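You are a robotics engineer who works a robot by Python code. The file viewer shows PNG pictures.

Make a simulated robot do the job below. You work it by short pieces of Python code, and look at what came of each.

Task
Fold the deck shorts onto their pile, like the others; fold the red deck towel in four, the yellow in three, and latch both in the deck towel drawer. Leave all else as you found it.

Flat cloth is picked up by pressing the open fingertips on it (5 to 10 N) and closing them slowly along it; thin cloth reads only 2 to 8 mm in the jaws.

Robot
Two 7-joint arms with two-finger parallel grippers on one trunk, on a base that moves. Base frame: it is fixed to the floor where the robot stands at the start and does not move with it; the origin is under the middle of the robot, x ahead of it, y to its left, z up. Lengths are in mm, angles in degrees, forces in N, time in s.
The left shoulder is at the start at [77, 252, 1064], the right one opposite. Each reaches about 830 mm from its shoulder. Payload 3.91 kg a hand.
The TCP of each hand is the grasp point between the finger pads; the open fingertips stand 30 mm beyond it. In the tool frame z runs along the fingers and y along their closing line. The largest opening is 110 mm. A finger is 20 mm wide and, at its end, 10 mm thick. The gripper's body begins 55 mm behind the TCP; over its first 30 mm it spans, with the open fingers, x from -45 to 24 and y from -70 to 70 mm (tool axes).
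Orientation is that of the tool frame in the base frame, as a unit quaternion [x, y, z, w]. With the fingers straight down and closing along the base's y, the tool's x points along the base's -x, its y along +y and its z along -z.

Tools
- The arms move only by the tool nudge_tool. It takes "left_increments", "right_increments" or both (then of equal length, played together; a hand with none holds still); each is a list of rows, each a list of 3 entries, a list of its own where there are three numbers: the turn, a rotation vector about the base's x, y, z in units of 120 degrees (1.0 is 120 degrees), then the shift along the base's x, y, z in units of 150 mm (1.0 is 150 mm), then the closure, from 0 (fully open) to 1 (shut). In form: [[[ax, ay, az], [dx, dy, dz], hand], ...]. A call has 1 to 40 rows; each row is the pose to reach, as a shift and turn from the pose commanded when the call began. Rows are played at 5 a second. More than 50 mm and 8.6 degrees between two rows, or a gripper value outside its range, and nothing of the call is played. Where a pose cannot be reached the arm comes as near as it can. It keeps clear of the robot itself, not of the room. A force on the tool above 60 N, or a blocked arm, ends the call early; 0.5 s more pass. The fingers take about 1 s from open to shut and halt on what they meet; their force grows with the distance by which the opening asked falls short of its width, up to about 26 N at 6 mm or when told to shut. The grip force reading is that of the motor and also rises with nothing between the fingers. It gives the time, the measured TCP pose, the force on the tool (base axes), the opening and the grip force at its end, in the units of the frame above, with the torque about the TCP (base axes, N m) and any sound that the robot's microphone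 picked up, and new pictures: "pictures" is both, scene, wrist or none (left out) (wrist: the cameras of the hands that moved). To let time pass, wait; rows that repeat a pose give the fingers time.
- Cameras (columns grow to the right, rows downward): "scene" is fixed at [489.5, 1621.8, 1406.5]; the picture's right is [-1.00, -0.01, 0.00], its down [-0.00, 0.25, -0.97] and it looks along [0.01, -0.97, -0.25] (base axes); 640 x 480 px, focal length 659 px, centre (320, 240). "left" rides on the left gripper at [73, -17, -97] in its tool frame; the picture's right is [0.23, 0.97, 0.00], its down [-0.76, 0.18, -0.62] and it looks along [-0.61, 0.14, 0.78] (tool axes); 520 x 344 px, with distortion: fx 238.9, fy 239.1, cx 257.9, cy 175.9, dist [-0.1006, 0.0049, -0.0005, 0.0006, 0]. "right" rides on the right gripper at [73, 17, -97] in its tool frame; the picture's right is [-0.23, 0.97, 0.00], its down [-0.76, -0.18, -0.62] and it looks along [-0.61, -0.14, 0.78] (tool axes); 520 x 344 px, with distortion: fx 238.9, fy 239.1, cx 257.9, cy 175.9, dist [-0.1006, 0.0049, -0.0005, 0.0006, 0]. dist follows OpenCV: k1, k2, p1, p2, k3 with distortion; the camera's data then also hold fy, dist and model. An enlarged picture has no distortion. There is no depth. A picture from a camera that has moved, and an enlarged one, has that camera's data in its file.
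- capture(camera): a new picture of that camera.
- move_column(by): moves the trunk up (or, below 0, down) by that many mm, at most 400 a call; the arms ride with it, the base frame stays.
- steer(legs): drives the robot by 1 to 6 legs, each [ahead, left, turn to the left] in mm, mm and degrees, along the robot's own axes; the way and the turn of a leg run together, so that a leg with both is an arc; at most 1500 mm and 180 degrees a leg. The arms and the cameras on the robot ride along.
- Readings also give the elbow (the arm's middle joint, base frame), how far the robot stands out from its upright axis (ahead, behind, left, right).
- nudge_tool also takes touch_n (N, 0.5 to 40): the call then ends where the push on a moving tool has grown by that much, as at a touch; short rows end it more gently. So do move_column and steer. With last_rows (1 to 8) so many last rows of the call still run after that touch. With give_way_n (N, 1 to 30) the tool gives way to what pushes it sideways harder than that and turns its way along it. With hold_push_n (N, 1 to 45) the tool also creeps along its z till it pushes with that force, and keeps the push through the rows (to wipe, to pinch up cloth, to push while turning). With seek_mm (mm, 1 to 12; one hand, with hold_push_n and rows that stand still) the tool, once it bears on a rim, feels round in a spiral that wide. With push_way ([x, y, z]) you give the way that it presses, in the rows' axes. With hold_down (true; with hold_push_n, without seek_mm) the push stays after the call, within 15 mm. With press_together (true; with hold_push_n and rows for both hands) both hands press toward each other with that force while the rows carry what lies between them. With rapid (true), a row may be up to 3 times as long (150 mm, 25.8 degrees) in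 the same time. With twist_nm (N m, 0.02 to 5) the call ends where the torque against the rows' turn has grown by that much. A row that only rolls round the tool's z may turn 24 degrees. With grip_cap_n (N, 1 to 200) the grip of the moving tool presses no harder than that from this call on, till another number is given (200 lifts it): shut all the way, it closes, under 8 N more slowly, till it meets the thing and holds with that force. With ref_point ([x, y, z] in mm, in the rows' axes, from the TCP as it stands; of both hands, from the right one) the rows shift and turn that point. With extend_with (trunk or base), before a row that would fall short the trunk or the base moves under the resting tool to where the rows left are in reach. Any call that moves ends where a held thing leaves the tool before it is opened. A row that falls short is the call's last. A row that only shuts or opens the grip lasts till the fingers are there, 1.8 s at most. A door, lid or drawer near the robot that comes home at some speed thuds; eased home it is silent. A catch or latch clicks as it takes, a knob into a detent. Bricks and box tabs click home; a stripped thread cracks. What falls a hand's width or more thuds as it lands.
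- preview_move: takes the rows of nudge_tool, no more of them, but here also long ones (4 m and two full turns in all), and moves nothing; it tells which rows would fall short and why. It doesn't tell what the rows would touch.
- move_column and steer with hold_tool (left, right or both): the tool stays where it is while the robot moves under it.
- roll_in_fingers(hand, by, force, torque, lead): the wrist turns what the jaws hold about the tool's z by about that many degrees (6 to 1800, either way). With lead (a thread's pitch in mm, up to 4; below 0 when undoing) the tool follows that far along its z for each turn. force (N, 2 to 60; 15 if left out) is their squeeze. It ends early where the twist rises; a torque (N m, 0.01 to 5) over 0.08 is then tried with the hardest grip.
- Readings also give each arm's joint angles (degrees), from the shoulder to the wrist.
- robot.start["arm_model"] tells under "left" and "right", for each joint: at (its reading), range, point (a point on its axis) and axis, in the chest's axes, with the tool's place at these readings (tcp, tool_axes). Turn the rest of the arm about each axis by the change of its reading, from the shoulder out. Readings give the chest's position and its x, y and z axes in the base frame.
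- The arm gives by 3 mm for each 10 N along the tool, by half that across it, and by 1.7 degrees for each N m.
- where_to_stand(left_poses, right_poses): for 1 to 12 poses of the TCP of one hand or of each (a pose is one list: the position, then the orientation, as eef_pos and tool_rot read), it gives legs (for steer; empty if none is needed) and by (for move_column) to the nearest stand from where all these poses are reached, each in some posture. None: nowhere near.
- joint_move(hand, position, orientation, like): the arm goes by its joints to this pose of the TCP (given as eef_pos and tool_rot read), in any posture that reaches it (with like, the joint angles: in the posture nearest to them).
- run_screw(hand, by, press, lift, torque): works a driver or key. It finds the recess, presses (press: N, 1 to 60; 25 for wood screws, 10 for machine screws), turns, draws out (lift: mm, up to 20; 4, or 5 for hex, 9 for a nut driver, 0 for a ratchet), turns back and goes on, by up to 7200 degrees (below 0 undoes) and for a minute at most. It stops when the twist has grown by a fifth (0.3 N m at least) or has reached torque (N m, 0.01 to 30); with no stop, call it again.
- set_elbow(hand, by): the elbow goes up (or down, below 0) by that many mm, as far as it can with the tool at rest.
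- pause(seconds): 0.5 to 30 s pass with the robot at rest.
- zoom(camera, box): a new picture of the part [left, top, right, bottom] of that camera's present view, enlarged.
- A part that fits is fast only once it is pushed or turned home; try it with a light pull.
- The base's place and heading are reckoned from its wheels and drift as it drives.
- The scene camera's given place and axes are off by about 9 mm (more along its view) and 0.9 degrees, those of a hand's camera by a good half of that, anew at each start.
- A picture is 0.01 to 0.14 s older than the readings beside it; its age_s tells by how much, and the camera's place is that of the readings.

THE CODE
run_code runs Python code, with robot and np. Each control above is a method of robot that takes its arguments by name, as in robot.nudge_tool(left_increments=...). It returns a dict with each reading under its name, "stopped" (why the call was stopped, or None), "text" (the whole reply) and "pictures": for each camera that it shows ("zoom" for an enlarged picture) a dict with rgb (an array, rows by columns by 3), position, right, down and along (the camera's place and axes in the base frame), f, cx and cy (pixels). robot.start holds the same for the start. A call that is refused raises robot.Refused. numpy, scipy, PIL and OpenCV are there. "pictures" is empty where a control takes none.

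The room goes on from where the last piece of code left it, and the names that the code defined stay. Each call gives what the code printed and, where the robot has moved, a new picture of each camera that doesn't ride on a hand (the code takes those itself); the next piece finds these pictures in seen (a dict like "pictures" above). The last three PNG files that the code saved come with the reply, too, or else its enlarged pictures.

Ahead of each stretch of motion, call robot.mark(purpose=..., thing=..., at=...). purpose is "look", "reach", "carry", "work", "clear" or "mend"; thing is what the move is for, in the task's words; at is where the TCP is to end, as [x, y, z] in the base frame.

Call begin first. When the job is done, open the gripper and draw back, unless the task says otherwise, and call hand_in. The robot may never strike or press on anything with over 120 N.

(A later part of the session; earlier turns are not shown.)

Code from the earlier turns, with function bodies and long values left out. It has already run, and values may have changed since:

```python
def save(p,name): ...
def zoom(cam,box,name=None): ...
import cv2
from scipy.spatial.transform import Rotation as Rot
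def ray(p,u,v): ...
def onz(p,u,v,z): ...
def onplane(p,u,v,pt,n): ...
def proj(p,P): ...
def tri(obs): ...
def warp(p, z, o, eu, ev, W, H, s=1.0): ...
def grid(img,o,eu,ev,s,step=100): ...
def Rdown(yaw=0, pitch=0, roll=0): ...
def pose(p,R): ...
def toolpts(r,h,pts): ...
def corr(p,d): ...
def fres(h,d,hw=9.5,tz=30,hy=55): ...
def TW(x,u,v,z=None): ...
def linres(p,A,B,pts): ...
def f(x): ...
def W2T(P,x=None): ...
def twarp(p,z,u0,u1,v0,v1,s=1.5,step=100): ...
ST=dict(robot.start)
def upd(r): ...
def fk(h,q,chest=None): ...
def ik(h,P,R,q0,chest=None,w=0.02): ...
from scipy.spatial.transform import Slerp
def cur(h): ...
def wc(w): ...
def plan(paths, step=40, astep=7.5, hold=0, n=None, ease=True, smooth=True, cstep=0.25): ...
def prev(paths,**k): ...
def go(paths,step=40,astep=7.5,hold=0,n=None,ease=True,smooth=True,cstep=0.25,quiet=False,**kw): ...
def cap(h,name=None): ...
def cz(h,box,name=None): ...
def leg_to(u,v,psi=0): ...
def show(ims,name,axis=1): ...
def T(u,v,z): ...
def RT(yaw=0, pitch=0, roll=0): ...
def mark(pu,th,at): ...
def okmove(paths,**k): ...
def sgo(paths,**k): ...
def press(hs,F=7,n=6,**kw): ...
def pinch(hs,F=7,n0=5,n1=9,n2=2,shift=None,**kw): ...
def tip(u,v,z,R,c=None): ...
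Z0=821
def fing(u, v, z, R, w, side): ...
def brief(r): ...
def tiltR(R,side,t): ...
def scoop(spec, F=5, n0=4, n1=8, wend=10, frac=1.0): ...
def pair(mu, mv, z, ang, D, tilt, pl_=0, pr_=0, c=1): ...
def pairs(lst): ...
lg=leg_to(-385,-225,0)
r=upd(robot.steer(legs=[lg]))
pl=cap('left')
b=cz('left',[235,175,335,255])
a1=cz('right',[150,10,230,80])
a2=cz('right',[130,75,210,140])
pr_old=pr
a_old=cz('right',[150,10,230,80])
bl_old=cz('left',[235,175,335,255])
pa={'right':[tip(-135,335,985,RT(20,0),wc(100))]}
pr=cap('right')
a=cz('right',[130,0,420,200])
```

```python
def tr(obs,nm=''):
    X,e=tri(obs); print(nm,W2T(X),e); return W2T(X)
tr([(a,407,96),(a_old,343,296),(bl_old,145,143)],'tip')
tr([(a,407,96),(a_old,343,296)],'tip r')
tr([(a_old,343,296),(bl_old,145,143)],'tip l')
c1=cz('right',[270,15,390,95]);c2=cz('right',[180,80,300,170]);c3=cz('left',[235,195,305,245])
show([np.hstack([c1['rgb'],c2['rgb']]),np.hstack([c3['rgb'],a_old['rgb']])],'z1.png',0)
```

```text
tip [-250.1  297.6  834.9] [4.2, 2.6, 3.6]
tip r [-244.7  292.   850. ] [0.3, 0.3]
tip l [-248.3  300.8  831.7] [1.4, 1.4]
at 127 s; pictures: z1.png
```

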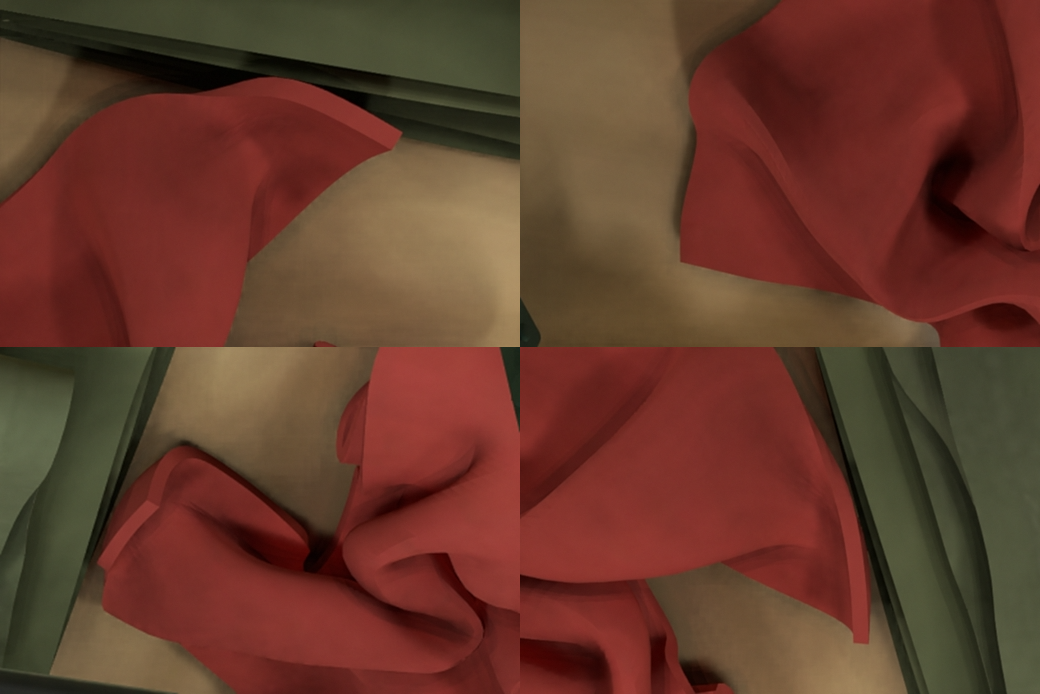

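```python
tr([(c1,397,141),(a_old,342,296),(c3,152,157)],'tip')
tr([(c1,272,85),(a_old,305,130),(c3,103,220)],'edge bend')
print('low edge',W2T(onz(c3,181,100,823)),W2T(onz(c3,300,180,823)),W2T(onz(c1,250,260,823)))
print('right corner',W2T(onz(c2,161,262,824)),W2T(onz(c2,172,140,824)),W2T(onz(c2,350,298,824)))
print('pile far edge',W2T(onz(c1,519,157,825)),W2T(onz(c3,130,75,835)))
X=tr([(pl,247,198),(pr_old,243,124)],'my shorts far-left corner')
```

```text
tip [-243.3  292.   852.5] [0.6, 1.1, 1.1]
edge bend [-206.6  286.   848. ] [2.6, 3.0, 1.1]
low edge [-235.   307.7  823. ] [-200.5  355.4  823. ] [-224.8  330.4  823. ]
right corner [-91.8 447.  824. ] [-95.2 398.8 824. ] [-162.8  454.2  824. ]
pile far edge [-290.5  294.1  825. ] [-257.1  285.8  835. ]
my shorts far-left corner [-315.9  259.9  873.1] [0.9, 0.9]
at 127 s; pictures: none, as the robot has not moved
```

```python
pa={'right':[tip(-120,400,930,RT(110),wc(60)),tip(-115,432,875,RT(170),wc(40)),tip(-115,433,850,RT(178),wc(40)),tip(-115,433,833,RT(178),wc(40))]}
mark('reach','red deck towel',pa['right'][-1][0])
sgo(pa,astep=8.2,step=25)
pr=cap('right')
show([pr['rgb'],twarp(pr,824,-200,-40,370,510,0.4,20)],'z1.png')
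```

```text
t=132.1 stopped=None base=[-387.1 -225.6] psi=-0.3
 left: tip=[-510.3  208.6 1029.9] F=[-0.3, -0.6, 0.2] M=[0.03, 0.05, 0.02] w=69.8 g=0.0 q=[122, 36, -77, 119, 94, -101, -7] elb=[-805.  123. 1176.]
 right: tip=[-116.3  434.6  833.7] F=[-0.4, -0.2, -0.4] M=[0.02, -0.02, -0.01] w=40.0 g=0.0 q=[107, 26, -87, 52, 84, -84, -152] elb=[ -10.  145. 1092.]
at 132 s; pictures: scene, z1.png
```

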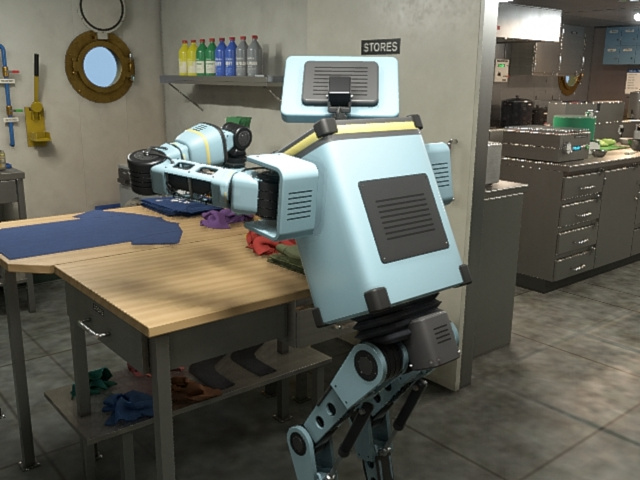

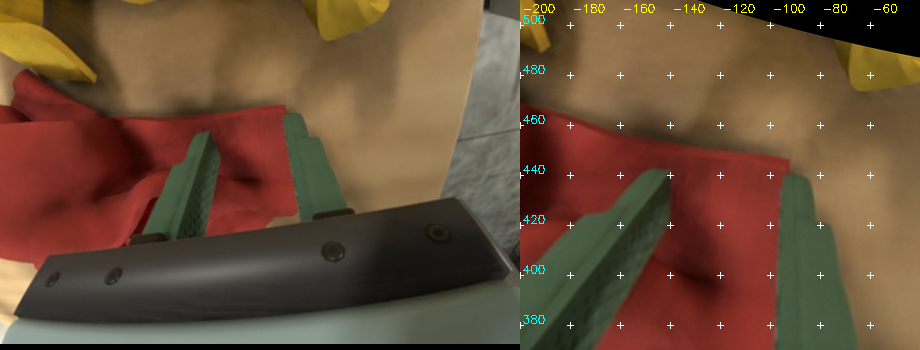

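```python
def dT(du,dv,dz=0): return T(du,dv,dz)-T(0,0,0)
pinch(['right'],F=6,n0=4,n1=7,n2=2,shift={'right':dT(-14,0)})
pr=cap('right');a=cz('right',[170,50,350,190])
show([pr['rgb'],a['rgb']],'z1.png')
```

```text
t=134.9 stopped=None base=[-387.1 -225.6] psi=-0.3
 left: tip=[-510.1  208.1 1029.6] F=[1.0, 0.6, 0.9] M=[0.05, -0.02, -0.01] w=69.8 g=0.1 q=[122, 36, -77, 119, 94, -101, -7] elb=[-805.  123. 1176.]
 right: tip=[-127.5  435.9  823.2] F=[-0.8, -0.5, 6.5] M=[-0.02, 0.09, 0.01] w=4.7 g=25.7 q=[106, 25, -87, 51, 83, -83, -152] elb=[ -20.  147. 1084.]
at 135 s; pictures: scene, z1.png
```

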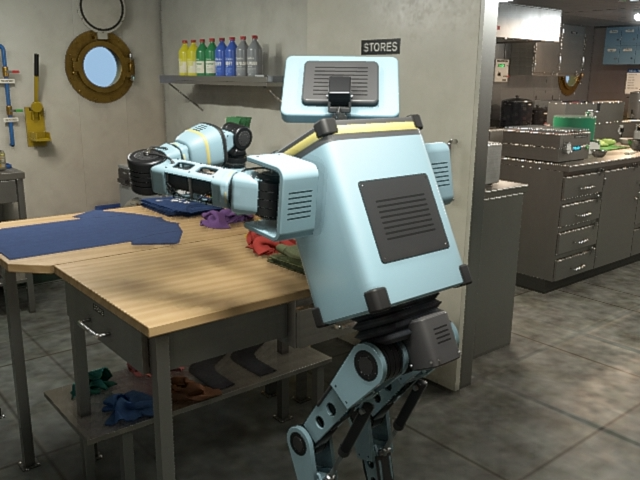

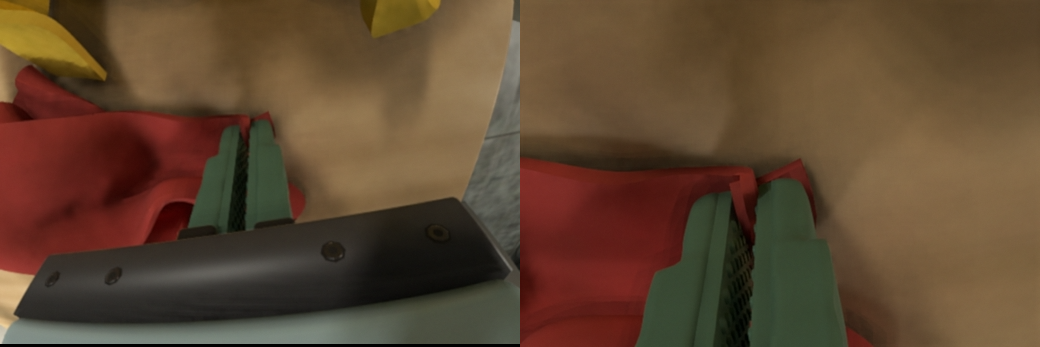

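```python
pa={'right':[tip(-150,432,920,RT(175,3),1),tip(-215,420,1070,RT(155,12),1),tip(-300,385,1200,RT(125,26),1),tip(-400,330,1275,RT(95,38),1)],
    'left':[tip(-545,210,1035,RT(-90,5,-10),wc(70)),tip(-600,230,1030,RT(-90,0,-25),wc(70)),tip(-640,260,1010,RT(-90,0,-45),wc(70)),tip(-640,290,985,RT(-90,0,-62),wc(70))]}
print(okmove(pa,step=32))
mark('carry','red deck towel',pa['right'][-1][0])
sgo(pa,step=32)
pr=cap('right');pl=cap('left')
show([pl['rgb'],pr['rgb']],'z1.png')
s1=cz('scene',[130,90,370,300],'z2.png')
```

```text
(True, 'every row is in reach', 19)
t=139.3 stopped=None base=[-387.1 -225.6] psi=-0.3
 left: tip=[-640.3  289.1  984.9] F=[0.0, -0.3, 0.3] M=[0.0, -0.01, -0.03] w=69.8 g=0.0 q=[87, 64, -59, 90, 136, -73, -75] elb=[-922.   -4. 1071.]
 right: tip=[-401.2  328.1 1273.5] F=[0.2, 0.1, -0.1] M=[0.03, 0.06, 0.07] w=4.5 g=26.3 q=[145, 5, -73, 76, 77, -104, -26] elb=[-135.  125. 1310.]
at 140 s; pictures: scene, z1.png, z2.png
```

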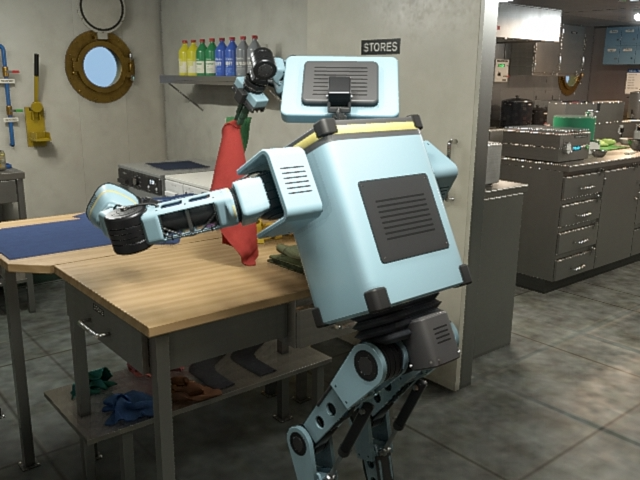

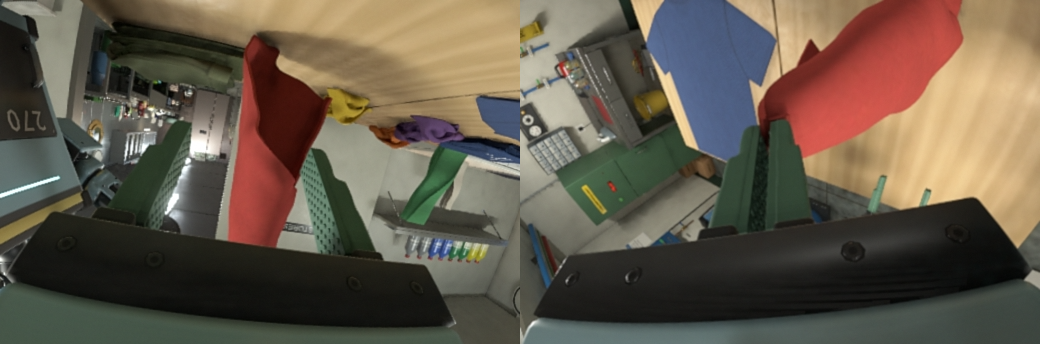

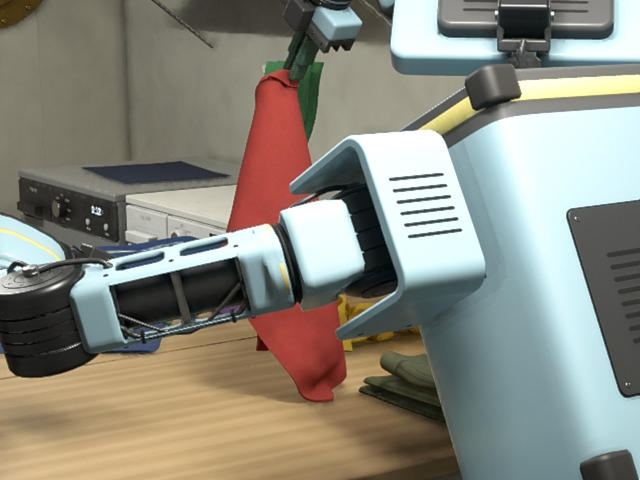

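```python
a=cz('left',[170,20,400,250]);b=cz('right',[230,0,470,170]);a2=cz('left',[250,80,360,200])
show([a['rgb'][::-1,::-1],a2['rgb'][::-1,::-1]],'z1.png');show([b['rgb']],'z2.png')
print(a['rgb'].shape, W2T(pl['position']),W2T(pr['position']))
```

```text
(347, 520, 3) [-785.   276.7  975.4] [-333.1  243.4 1360.3]
at 144 s; pictures: z1.png, z2.png
```

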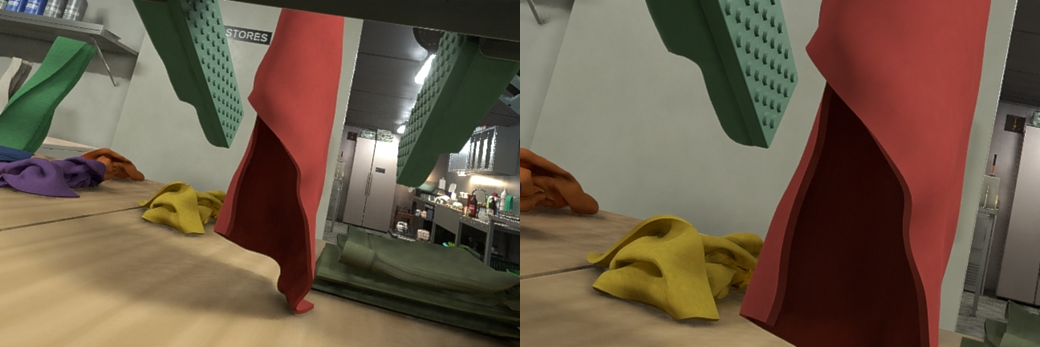

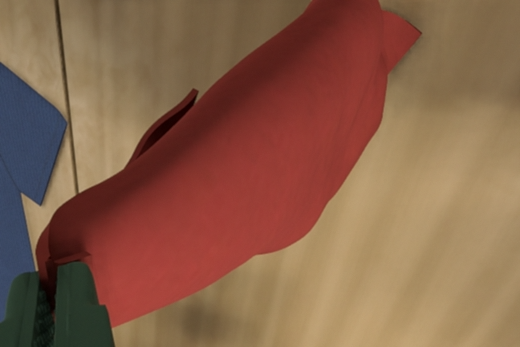

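```python
def rotz(a): return Rot.from_euler('z',a,degrees=True)
Rr0=cur('right'); aT0=a2; aA0=a; pl0=pl
pa={'right':[tip(-400,320,1296,rotz(65)*RT(95,38),1)]}
mark('work','red deck towel',pa['right'][-1][0])
sgo(pa,astep=5,hold=3)
pr=cap('right');pl=cap('left')
a=cz('left',[150,20,380,250])
show([pl['rgb'][::-1,::-1],a['rgb'][::-1,::-1],pr['rgb']],'z1.png')
s1=cz('scene',[150,100,330,280],'z2.png')
```

```text
t=148.2 stopped=None base=[-387.1 -225.6] psi=-0.3
 left: tip=[-640.1  289.3  984.9] F=[-0.3, -0.4, -0.3] M=[-0.01, -0.01, -0.04] w=69.8 g=0.1 q=[87, 64, -58, 90, 136, -73, -76] elb=[-922.   -4. 1071.]
 right: tip=[-399.3  319.  1295.6] F=[0.0, 0.7, 0.5] M=[0.05, 0.0, -0.06] w=4.5 g=25.7 q=[135, 13, -57, 71, 98, -93, -94] elb=[ -78.  146. 1265.]
at 149 s; pictures: scene, z1.png, z2.png
```

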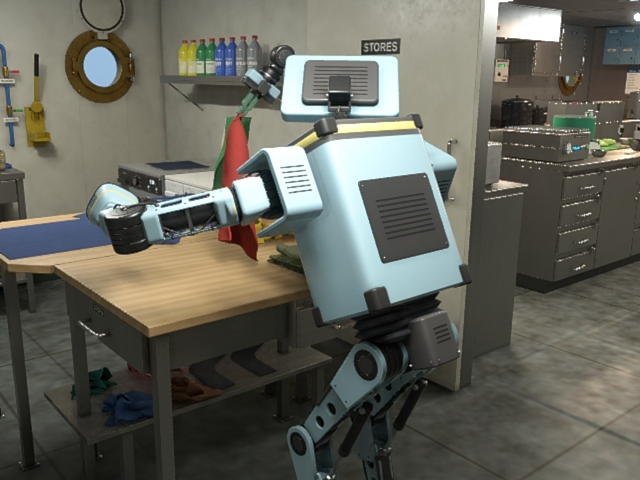

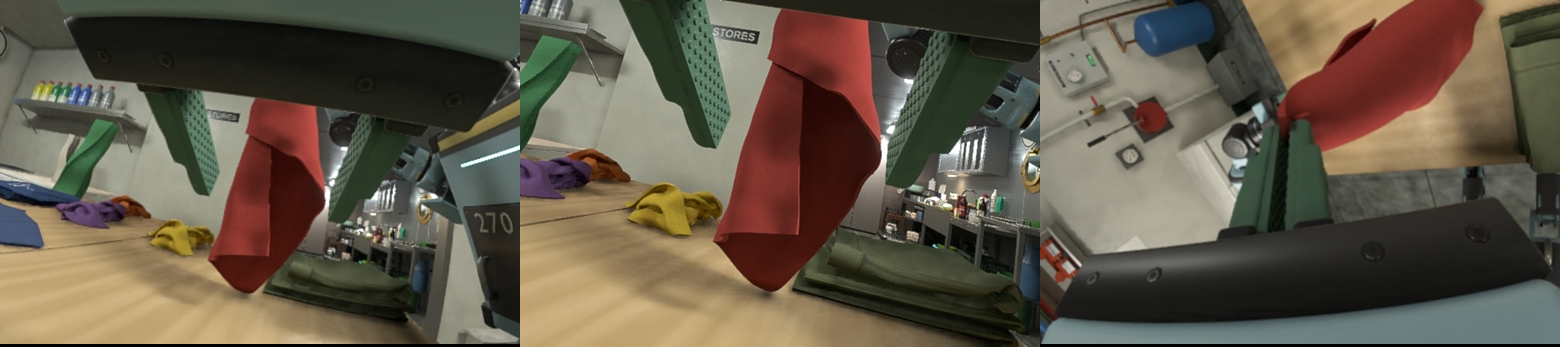

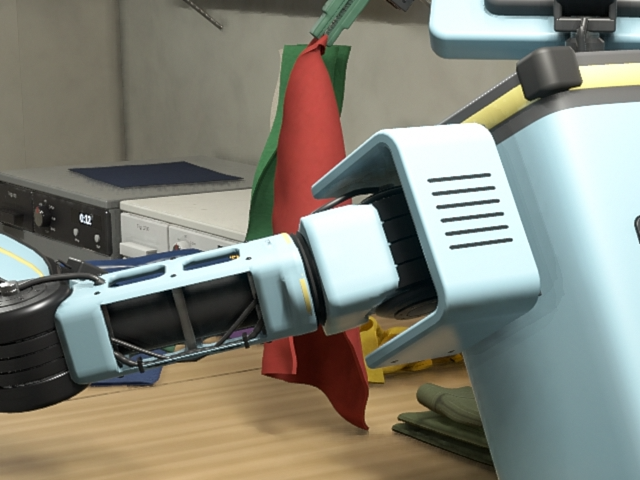

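```python
a2=cz('left',[225,170,305,240]);b=cz('right',[250,0,400,120])
show([a2['rgb'][::-1,::-1],b['rgb']],'z1.png')
s1=cz('scene',[205,150,265,195],'z2.png')
s2=cz('scene',[205,215,275,268],'z3.png')
```

```text
at 149 s; pictures: z1.png, z2.png, z3.png
```

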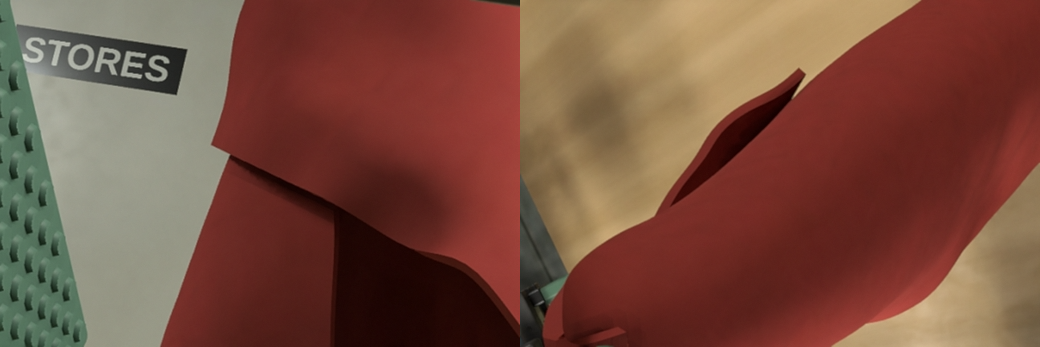

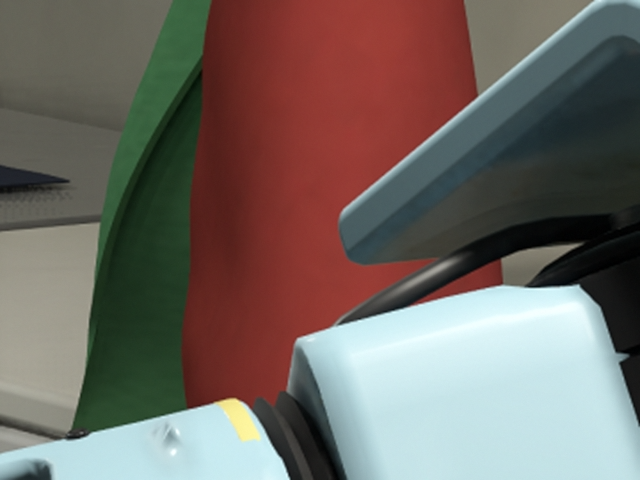

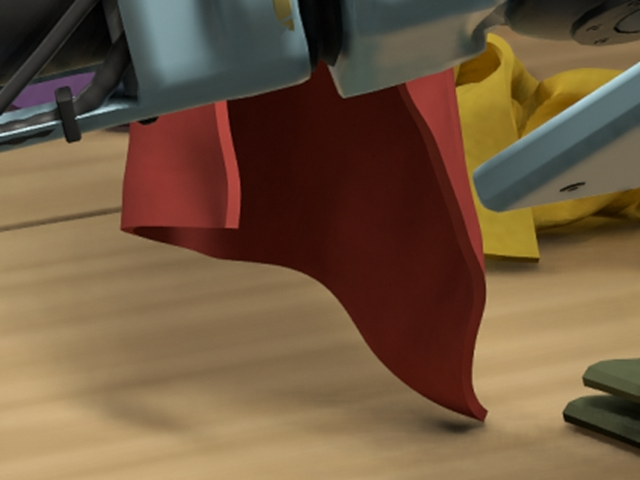

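```python
B=tr([(a,241,112),(s2,235,228)],'B')
Bb=tr([(a,519-196,346-238),(s2,122,229)],'bend')
tr([(a,519-252,346-291),(s2,486,418)],'low')
a_prev=a; rt_prev=W2T(ST['right_eef_pos'])
pa={'right':[tip(-410,325,1325,rotz(60)*RT(95,42),1),tip(-420,335,1350,rotz(55)*RT(95,46),1)],
    'left':[tip(-590,200,985,RT(-50,40,-40),wc(60)),tip(-475,185,955,rotz(-8)*RT(0,85),wc(50))]}
for w in pa['left']: print(w[1].apply([0,0,1])@np.array([dT(1,0),dT(0,1),[0,0,1]]).T*10)
print(okmove(pa))
```

```text
B [-470.5  292.1  918. ] [2.1, 2.1]
bend [-472.2  364.2  901. ] [0.4, 0.4]
low [-353.   315.4  826.3] [2.9, 2.9]
[ 4.9  6.4 -5.9]
[ 1.4  9.9 -0.9]
(False, 'left hand would fall short: row 8, 9, 10, 11, 12, 13, 14, 15 (row 8: joint 4 at its end (1 is at the shoulder); short by 8.0 mm and 3.0 degrees; the last pose is in reach with the trunk moved by 50.0 mm; with extend_with the robot looks for a place from which the rows are in reach)', 15)
at 149 s; pictures: scene
```

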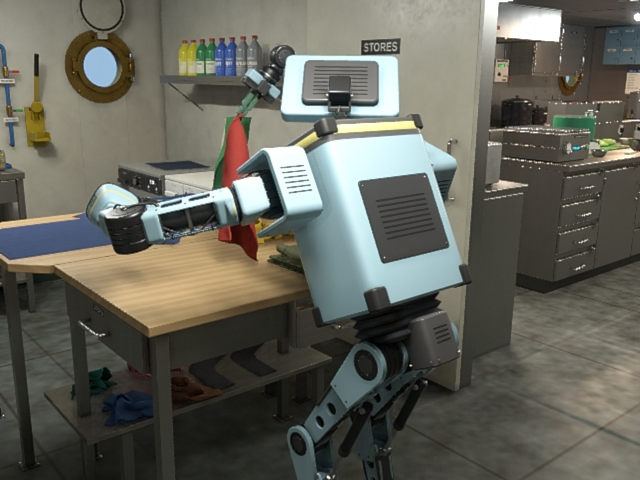

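```python
pa={'right':[tip(-415,325,1322,rotz(48)*RT(95,42),1),tip(-430,330,1345,rotz(30)*RT(95,45),1)],
    'left':[tip(-620,255,980,RT(-70,25,-55),wc(65)),tip(-565,262,975,rotz(-35)*RT(0,84),wc(56))]}
print(okmove(pa))
mark('reach','red deck towel',pa['left'][-1][0])
sgo(pa,hold=3,astep=6.5)
pr=cap('right');pl=cap('left')
a=cz('left',[150,40,380,230])
show([pl['rgb'][::-1,::-1],a['rgb'][::-1,::-1]],'z1.png')
s1=cz('scene',[150,150,310,270],'z2.png')
```

```text
(True, 'every row is in reach', 11)
t=152.3 stopped=None base=[-387.1 -225.6] psi=-0.3
 left: tip=[-565.6  261.9  976. ] F=[-0.3, 0.1, 0.5] M=[0.03, -0.01, -0.03] w=56.3 g=0.0 q=[37, 66, -34, 138, -8, -24, 66] elb=[-934. -110.  996.]
 right: tip=[-430.7  330.3 1344.8] F=[0.2, 0.4, 0.1] M=[-0.01, 0.03, 0.06] w=4.5 g=26.1 q=[146, 8, -65, 72, 82, -90, -57] elb=[-115.  121. 1318.]
at 153 s; pictures: scene, z1.png, z2.png
```

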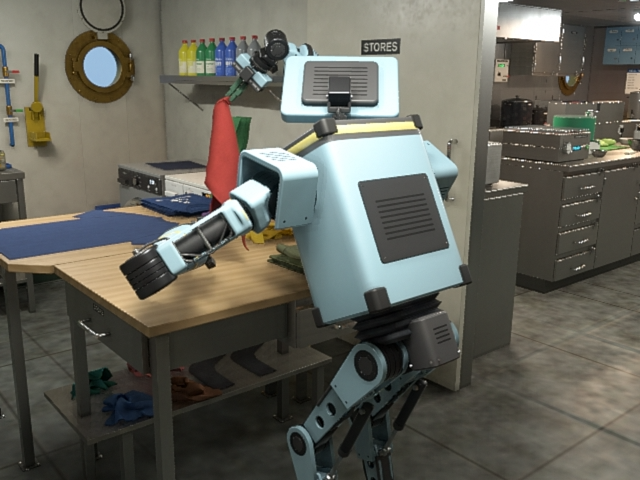

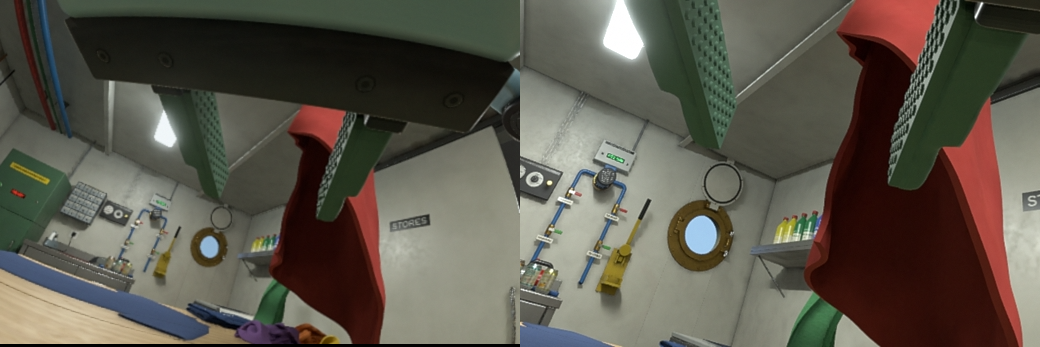

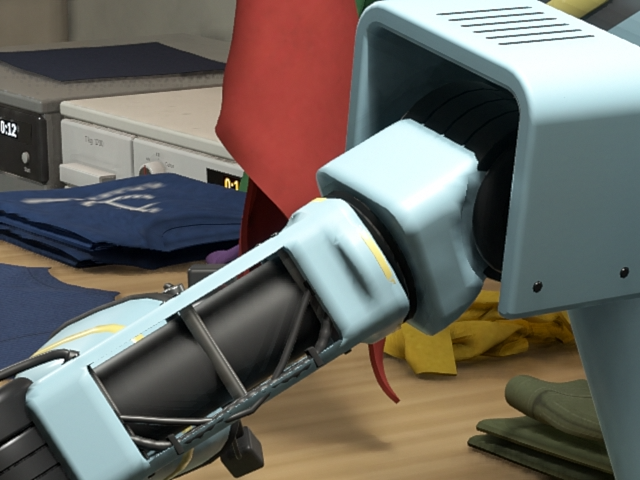

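```python
a2=cz('left',[205,45,285,125]);b=cz('right',[230,0,450,150])
def dots(p,Ps,col=(0,255,0)):
    im=np.ascontiguousarray(p['rgb'].astype(np.uint8)).copy()
    for u,v in proj(p,Ps):
        if abs(u)<3000: cv2.circle(im,(int(u),int(v)),4,col,1)
    return im
Bp=T(-503,347,967)
show([dots(a2,[Bp])[::-1,::-1],dots(b,[Bp])],'z1.png')
```

```text
at 156 s; pictures: z1.png
```

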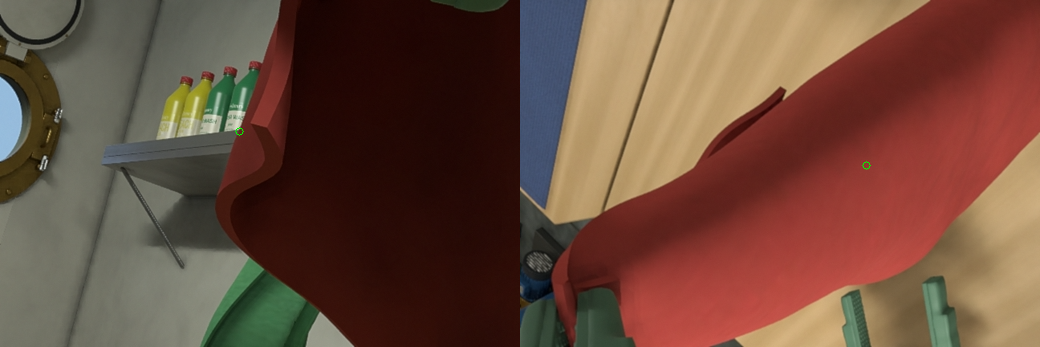

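```python
def tipw(h): p,R=cur(h); return p+30*R.apply([0,0,1])
o,d=ray(a2,519-261,346-126); ts=np.arange(100,400,1.); Ps=o+ts[:,None]*d
dist=np.linalg.norm(Ps-tipw('right'),axis=1)
for k in range(90,190,15): print(ts[k],W2T(Ps[k]),round(dist[k]))
k=np.argmin(abs(dist[:250]-385)); Bw=Ps[k]; print('B',W2T(Bw)); rayB=(a2,519-261,346-126)
Rg=rotz(-33)*RT(0,86); zt=Rg.apply([0,0,1])
G=Bw+zt*(-12)+[0,0,17]
sgo({'left':[(G-30*zt,Rg,wc(50))]},step=22,hold=1)
pl=cap('left');a3=cz('left',[200,70,340,200])
show([pl['rgb'][::-1,::-1],dots(a3,[Bw])[::-1,::-1]],'z1.png')
```

```text
190.0 [-526.8  302.2  956.9] 401
205.0 [-518.7  314.4  960.5] 395
220.0 [-510.7  326.5  964. ] 389
235.0 [-502.7  338.7  967.5] 384
250.0 [-494.6  350.9  971. ] 380
265.0 [-486.6  363.   974.5] 376
280.0 [-478.6  375.2  978.1] 373
B [-504.3  336.3  966.8]
t=157.4 stopped=None base=[-387.1 -225.6] psi=-0.3
 left: tip=[-509.4  326.9  983. ] F=[-0.2, -0.6, 0.4] M=[0.0, 0.02, -0.01] w=50.2 g=0.0 q=[54, 50, -46, 128, -2, -31, 56] elb=[-878.  -38.  947.]
 right: tip=[-430.5  330.4 1344.7] F=[0.4, 0.8, -0.6] M=[-0.05, 0.06, 0.1] w=4.5 g=26.3 q=[146, 8, -64, 72, 82, -90, -57] elb=[-115.  121. 1318.]
at 157 s; pictures: scene, z1.png
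```

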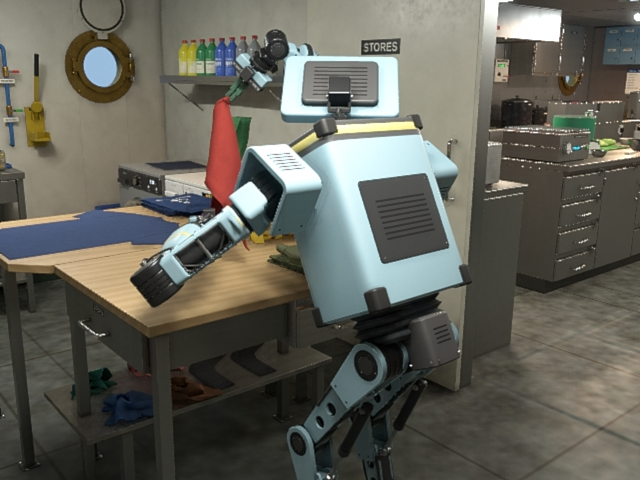

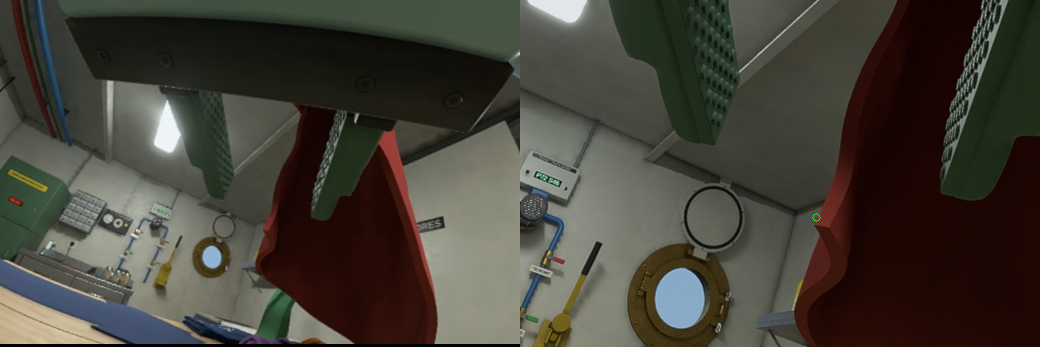

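```python
X,e=tri([rayB,(a3,519-302,346-225)]);print(W2T(X),e)
G=X+zt*24+[0,0,17]
sgo({'left':[(G-30*zt,Rg,wc(44))]},n=4,quiet=True)
a4=cz('left',[200,70,340,200])
sgo({'left':[(G-30*zt+[0,0,.3],Rg,1)]},n=3,hold=2)
pl=cap('left');a5=cz('left',[200,70,340,200])
show([a4['rgb'][::-1,::-1],a5['rgb'][::-1,::-1]],'z1.png')
```

```text
[-493.9  351.7  971.4] [0.2, 0.2]
t=160.3 stopped=None base=[-387.1 -225.6] psi=-0.3
 left: tip=[-479.7  370.8  986.1] F=[-0.7, -0.1, 0.9] M=[0.0, 0.02, -0.01] w=3.2 g=25.7 q=[63, 42, -51, 119, 0, -31, 54] elb=[-846.    8.  942.]
 right: tip=[-432.2  331.1 1344.8] F=[-0.2, 0.6, 0.2] M=[-0.02, 0.05, 0.04] w=4.5 g=25.8 q=[146, 8, -65, 72, 82, -90, -57] elb=[-115.  121. 1318.]
at 160 s; pictures: scene, z1.png
```

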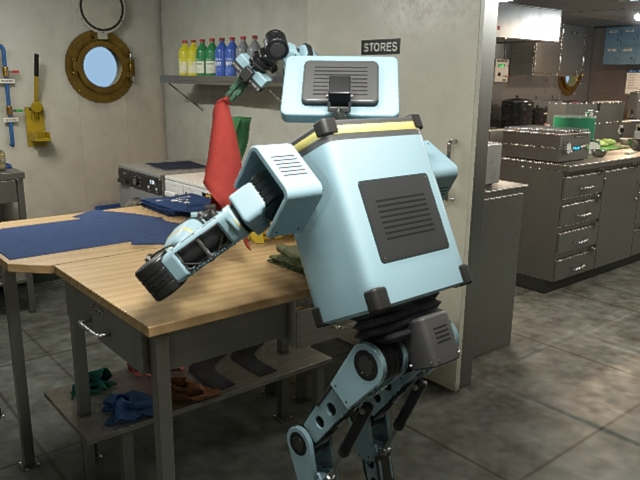

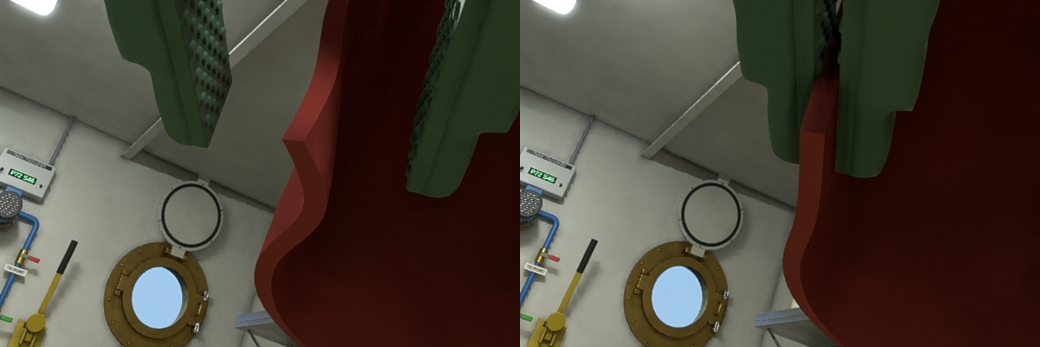

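```python
lg=leg_to(-625,-262,0);print(lg)
mark('carry','red deck towel',T(-850,330,1160))
r=upd(robot.steer(legs=[lg]));brief(r)
Rl0=cur('left')[1];Rr0=cur('right')[1]
def sl(A,B,t): return Slerp([0,1],Rot.concatenate([A,B]))(t)
RLf=RT(-90,12);RRf=RT(180,45)
pa={'left':[tip(-790,330,1030,sl(Rl0,RLf,.4),1),tip(-845,330,1135,RLf,1)],
    'right':[tip(-590,310,1275,sl(Rr0,RRf,.4),1),tip(-500,330,1150,RRf,1)]}
print(okmove(pa,astep=6.5))
```

```text
[-36.96992873313182, 237.8311014533404, 0.255727790559348]
t=163.3 stopped=None base=[-622.  -258.7] psi=-0.2
 left: tip=[-718.5  333.9  985.5] F=[0.4, 0.2, 0.2] M=[0.02, 0.04, 0.04] w=3.2 g=25.8 q=[63, 42, -51, 119, 0, -31, 54] elb=[-1081.   -28.   943.]
 right: tip=[-670.8  294.  1344.1] F=[-0.2, -0.7, -1.1] M=[-0.05, 0.03, 0.08] w=4.5 g=25.5 q=[146, 8, -65, 72, 82, -90, -57] elb=[-352.   84. 1320.] 
 
(True, 'every row is in reach', 17)
at 164 s; pictures: scene
```

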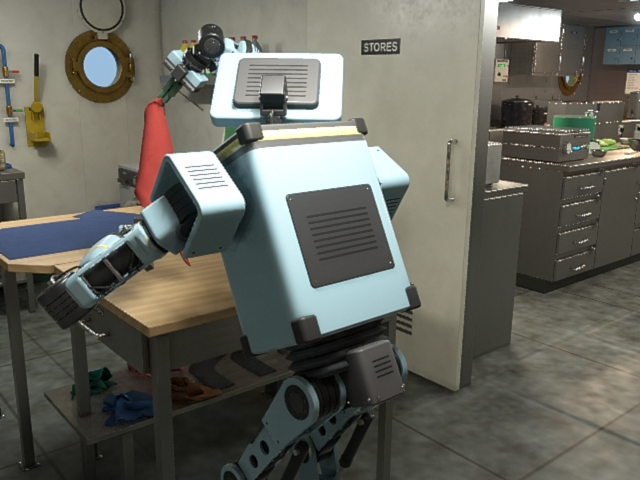

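```python
mark('work','red deck towel',pa['left'][-1][0])
sgo(pa,astep=6.5,hold=3)
pr=cap('right');pl=cap('left')
show([pl['rgb'],pr['rgb']],'z1.png')
s1=cz('scene',[60,130,280,300],'z2.png')
```

```text
t=167.9 stopped=None base=[-622.4 -258.8] psi=-0.2
 left: tip=[-844.4  330.4 1135.5] F=[0.3, 0.2, -0.8] M=[-0.03, -0.02, 0.09] w=2.9 g=25.9 q=[138, 35, -87, 81, 96, -100, -44] elb=[-1042.    69.  1250.]
 right: tip=[-501.   330.  1151.4] F=[0.8, 0.7, 0.1] M=[0.05, -0.04, -0.05] w=4.5 g=26.5 q=[134, 33, -83, 107, 66, -89, -107] elb=[-212.   84. 1237.]
at 169 s; pictures: scene, z1.png, z2.png
```

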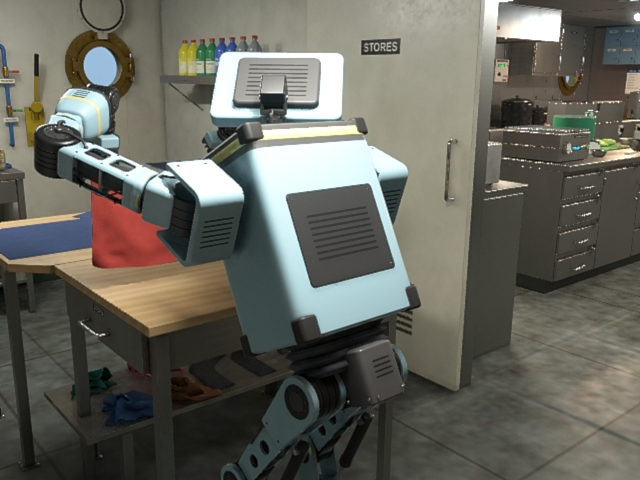

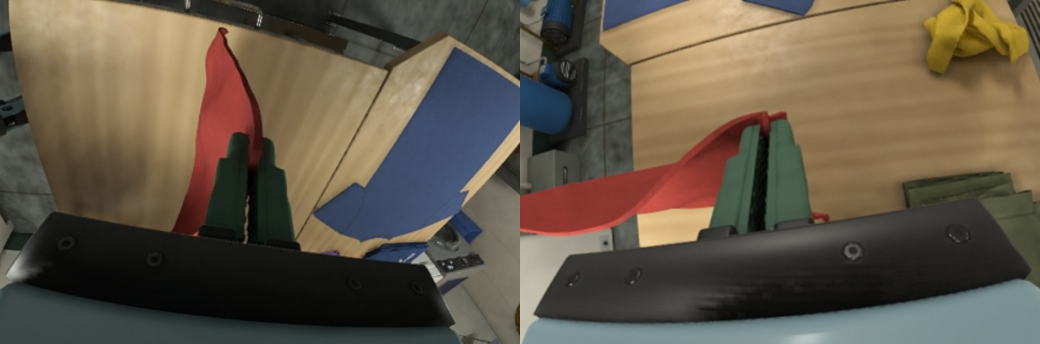

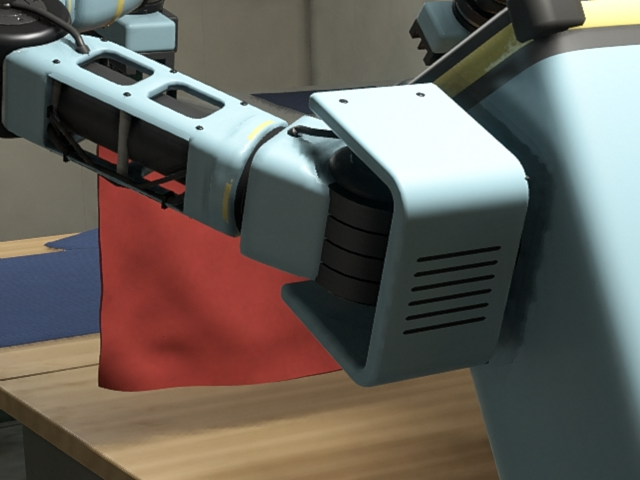

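```python
Cb=tr([(s1,100,388),(pl,221,28)],'bottom-left')
Hh=1135.5-Cb[2]; print('hang',Hh)
pa={'left':[tip(-845,372,Z0+Hh+18,RT(-90,12),1),tip(-846,372,Z0+Hh-6,RT(-90,12),1),tip(-846,300,Z0+Hh-72,RT(-90,10),1),tip(-846,225,Z0+Hh-135,RT(-90,5),1)],
    'right':[tip(-495,372,Z0+Hh+32,RT(180,45),1),tip(-493,372,Z0+Hh+8,RT(180,45),1),tip(-493,300,Z0+Hh-58,RT(180,45),1),tip(-493,225,Z0+Hh-121,RT(180,42),1)]}
print(okmove(pa,step=22))
```

```text
bottom-left [-881.8  332.3  894.2] [6.6, 6.6]
hang 241.33845020757656
(True, 'every row is in reach', 15)
at 171 s; pictures: scene
```

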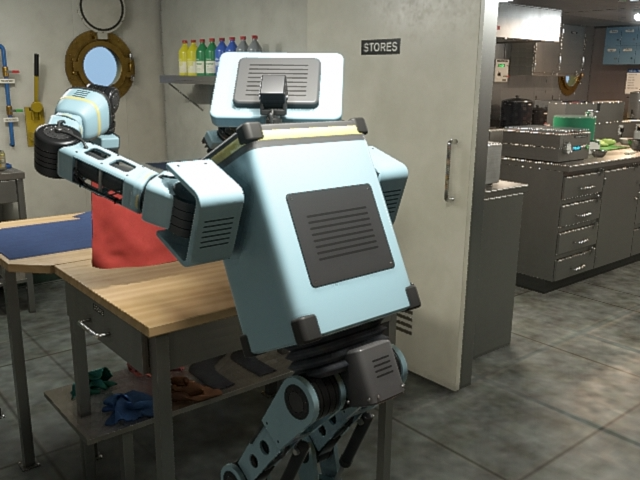

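```python
Hh=246
pa={'left':[tip(-825,385,Z0+Hh+40,RT(-90,12),1),tip(-820,385,Z0+Hh+12,RT(-90,12),1),tip(-820,305,Z0+Hh-62,RT(-90,10),1),tip(-820,232,Z0+Hh-128,RT(-90,5),1)],
    'right':[tip(-474,385,Z0+Hh+54,RT(180,45),1),tip(-467,385,Z0+Hh+26,RT(180,45),1),tip(-467,305,Z0+Hh-48,RT(180,45),1),tip(-467,232,Z0+Hh-114,RT(180,42),1)]}
sgo(pa,step=22,hold=1)
pr=cap('right');pl=cap('left')
show([pl['rgb'],pr['rgb']],'z1.png')
s1=cz('scene',[60,170,260,320],'z2.png')
show([twarp(p,824,-900,-380,120,500,0.9,50) for p in (pl,pr)],'z3.png')
```

```text
t=175.1 stopped=None base=[-622.4 -258.8] psi=-0.2
 left: tip=[-819.3  231.6  940.2] F=[0.5, -0.5, -0.4] M=[-0.04, -0.04, 0.04] w=2.9 g=25.8 q=[122, 45, -94, 110, 89, -86, -24] elb=[-1087.    56.  1168.]
 right: tip=[-466.   231.6  951.6] F=[0.1, 0.0, -0.7] M=[0.03, -0.06, -0.06] w=4.5 g=26.1 q=[116, 45, -95, 135, 44, -88, -87] elb=[-161.   58. 1138.]
at 176 s; pictures: scene, z1.png, z2.png, z3.png
```

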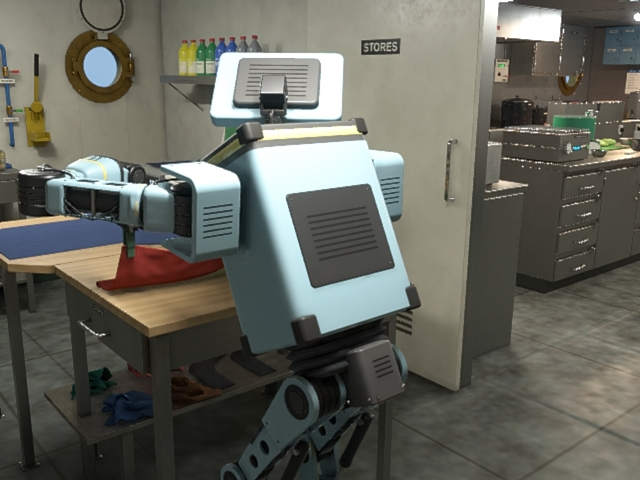

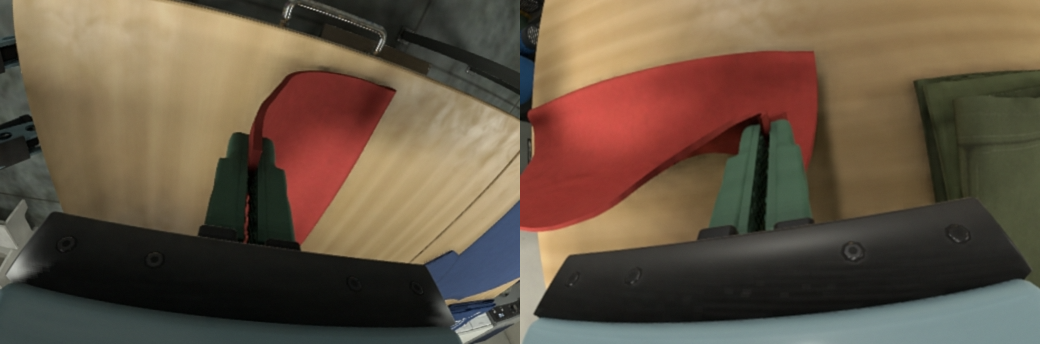

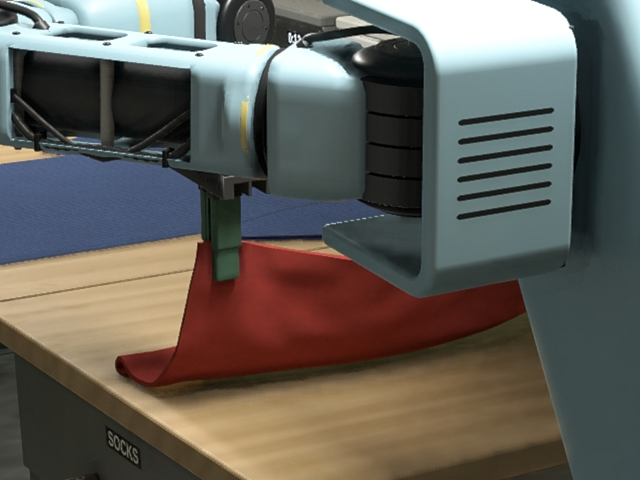

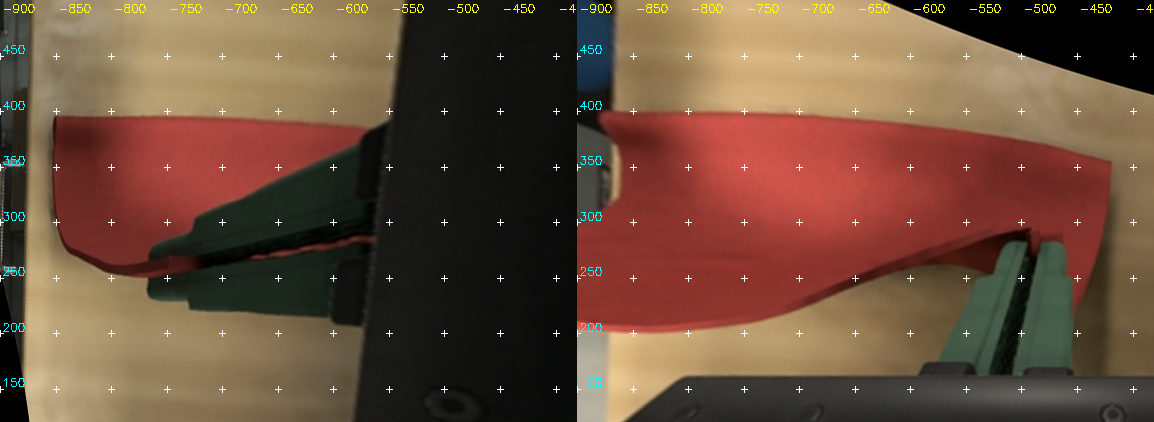

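```python
a=cz('left',[300,50,420,140]);b=cz('right',[230,30,350,150])
show([a['rgb'],b['rgb']],'z1.png')
s1=cz('scene',[88,258,148,303],'z2.png');s2=cz('scene',[160,240,240,300],'z3.png')
```

```text
at 176 s; pictures: z1.png, z2.png, z3.png
```

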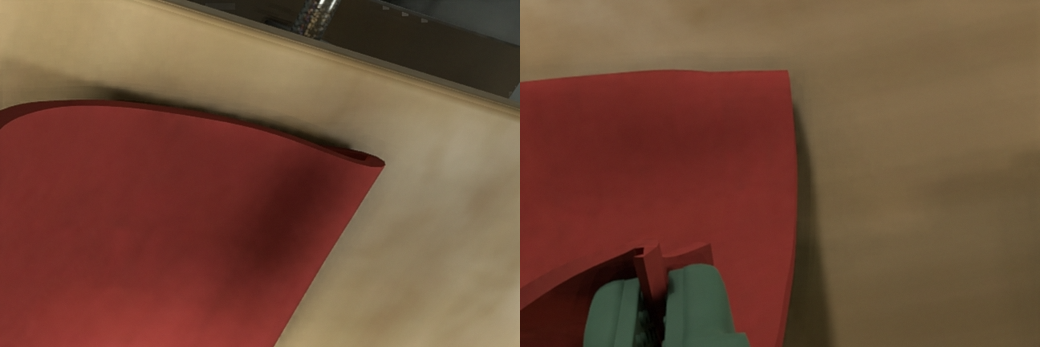

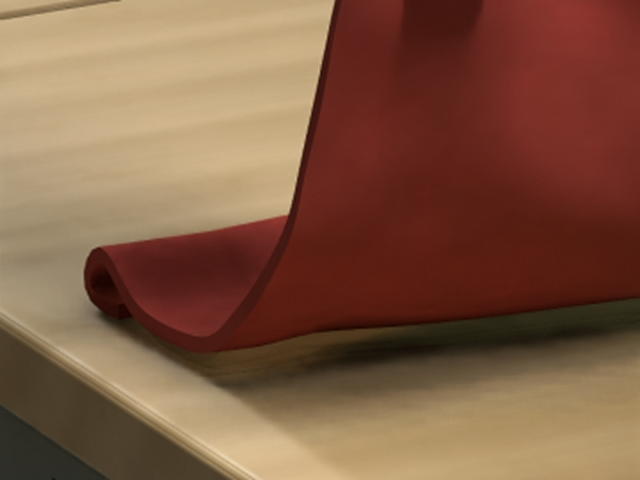

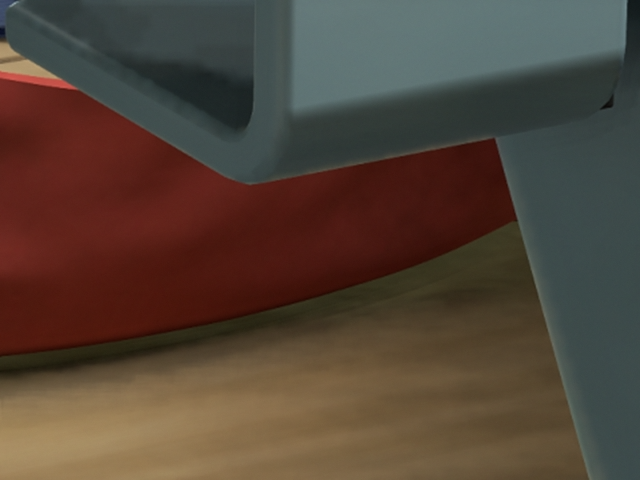

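```python
pa={'left':[tip(-820,150,Z0+100,RT(-90,2),1)],'right':[tip(-464,160,Z0+105,RT(180,24),1)]}
sgo(pa,step=16,hold=1)
pr=cap('right');pl=cap('left')
show([pl['rgb'],pr['rgb']],'z1.png')
s1=cz('scene',[80,230,200,320],'z2.png')
show([twarp(p,824,-900,-380,60,440,0.9,50) for p in (pl,pr)],'z3.png')
```

```text
t=177.6 stopped=None base=[-622.4 -258.8] psi=-0.2
 left: tip=[-820.2  150.2  920.7] F=[0.2, -0.6, 0.5] M=[-0.05, -0.08, -0.03] w=2.9 g=26.3 q=[121, 50, -95, 126, 90, -87, -14] elb=[-1111.    40.  1156.]
 right: tip=[-464.7  160.2  926.5] F=[0.9, 0.9, -0.2] M=[0.02, -0.05, -0.07] w=4.5 g=26.3 q=[116, 45, -92, 138, 64, -90, -87] elb=[-154.   55. 1135.]
at 178 s; pictures: scene, z1.png, z2.png, z3.png
```

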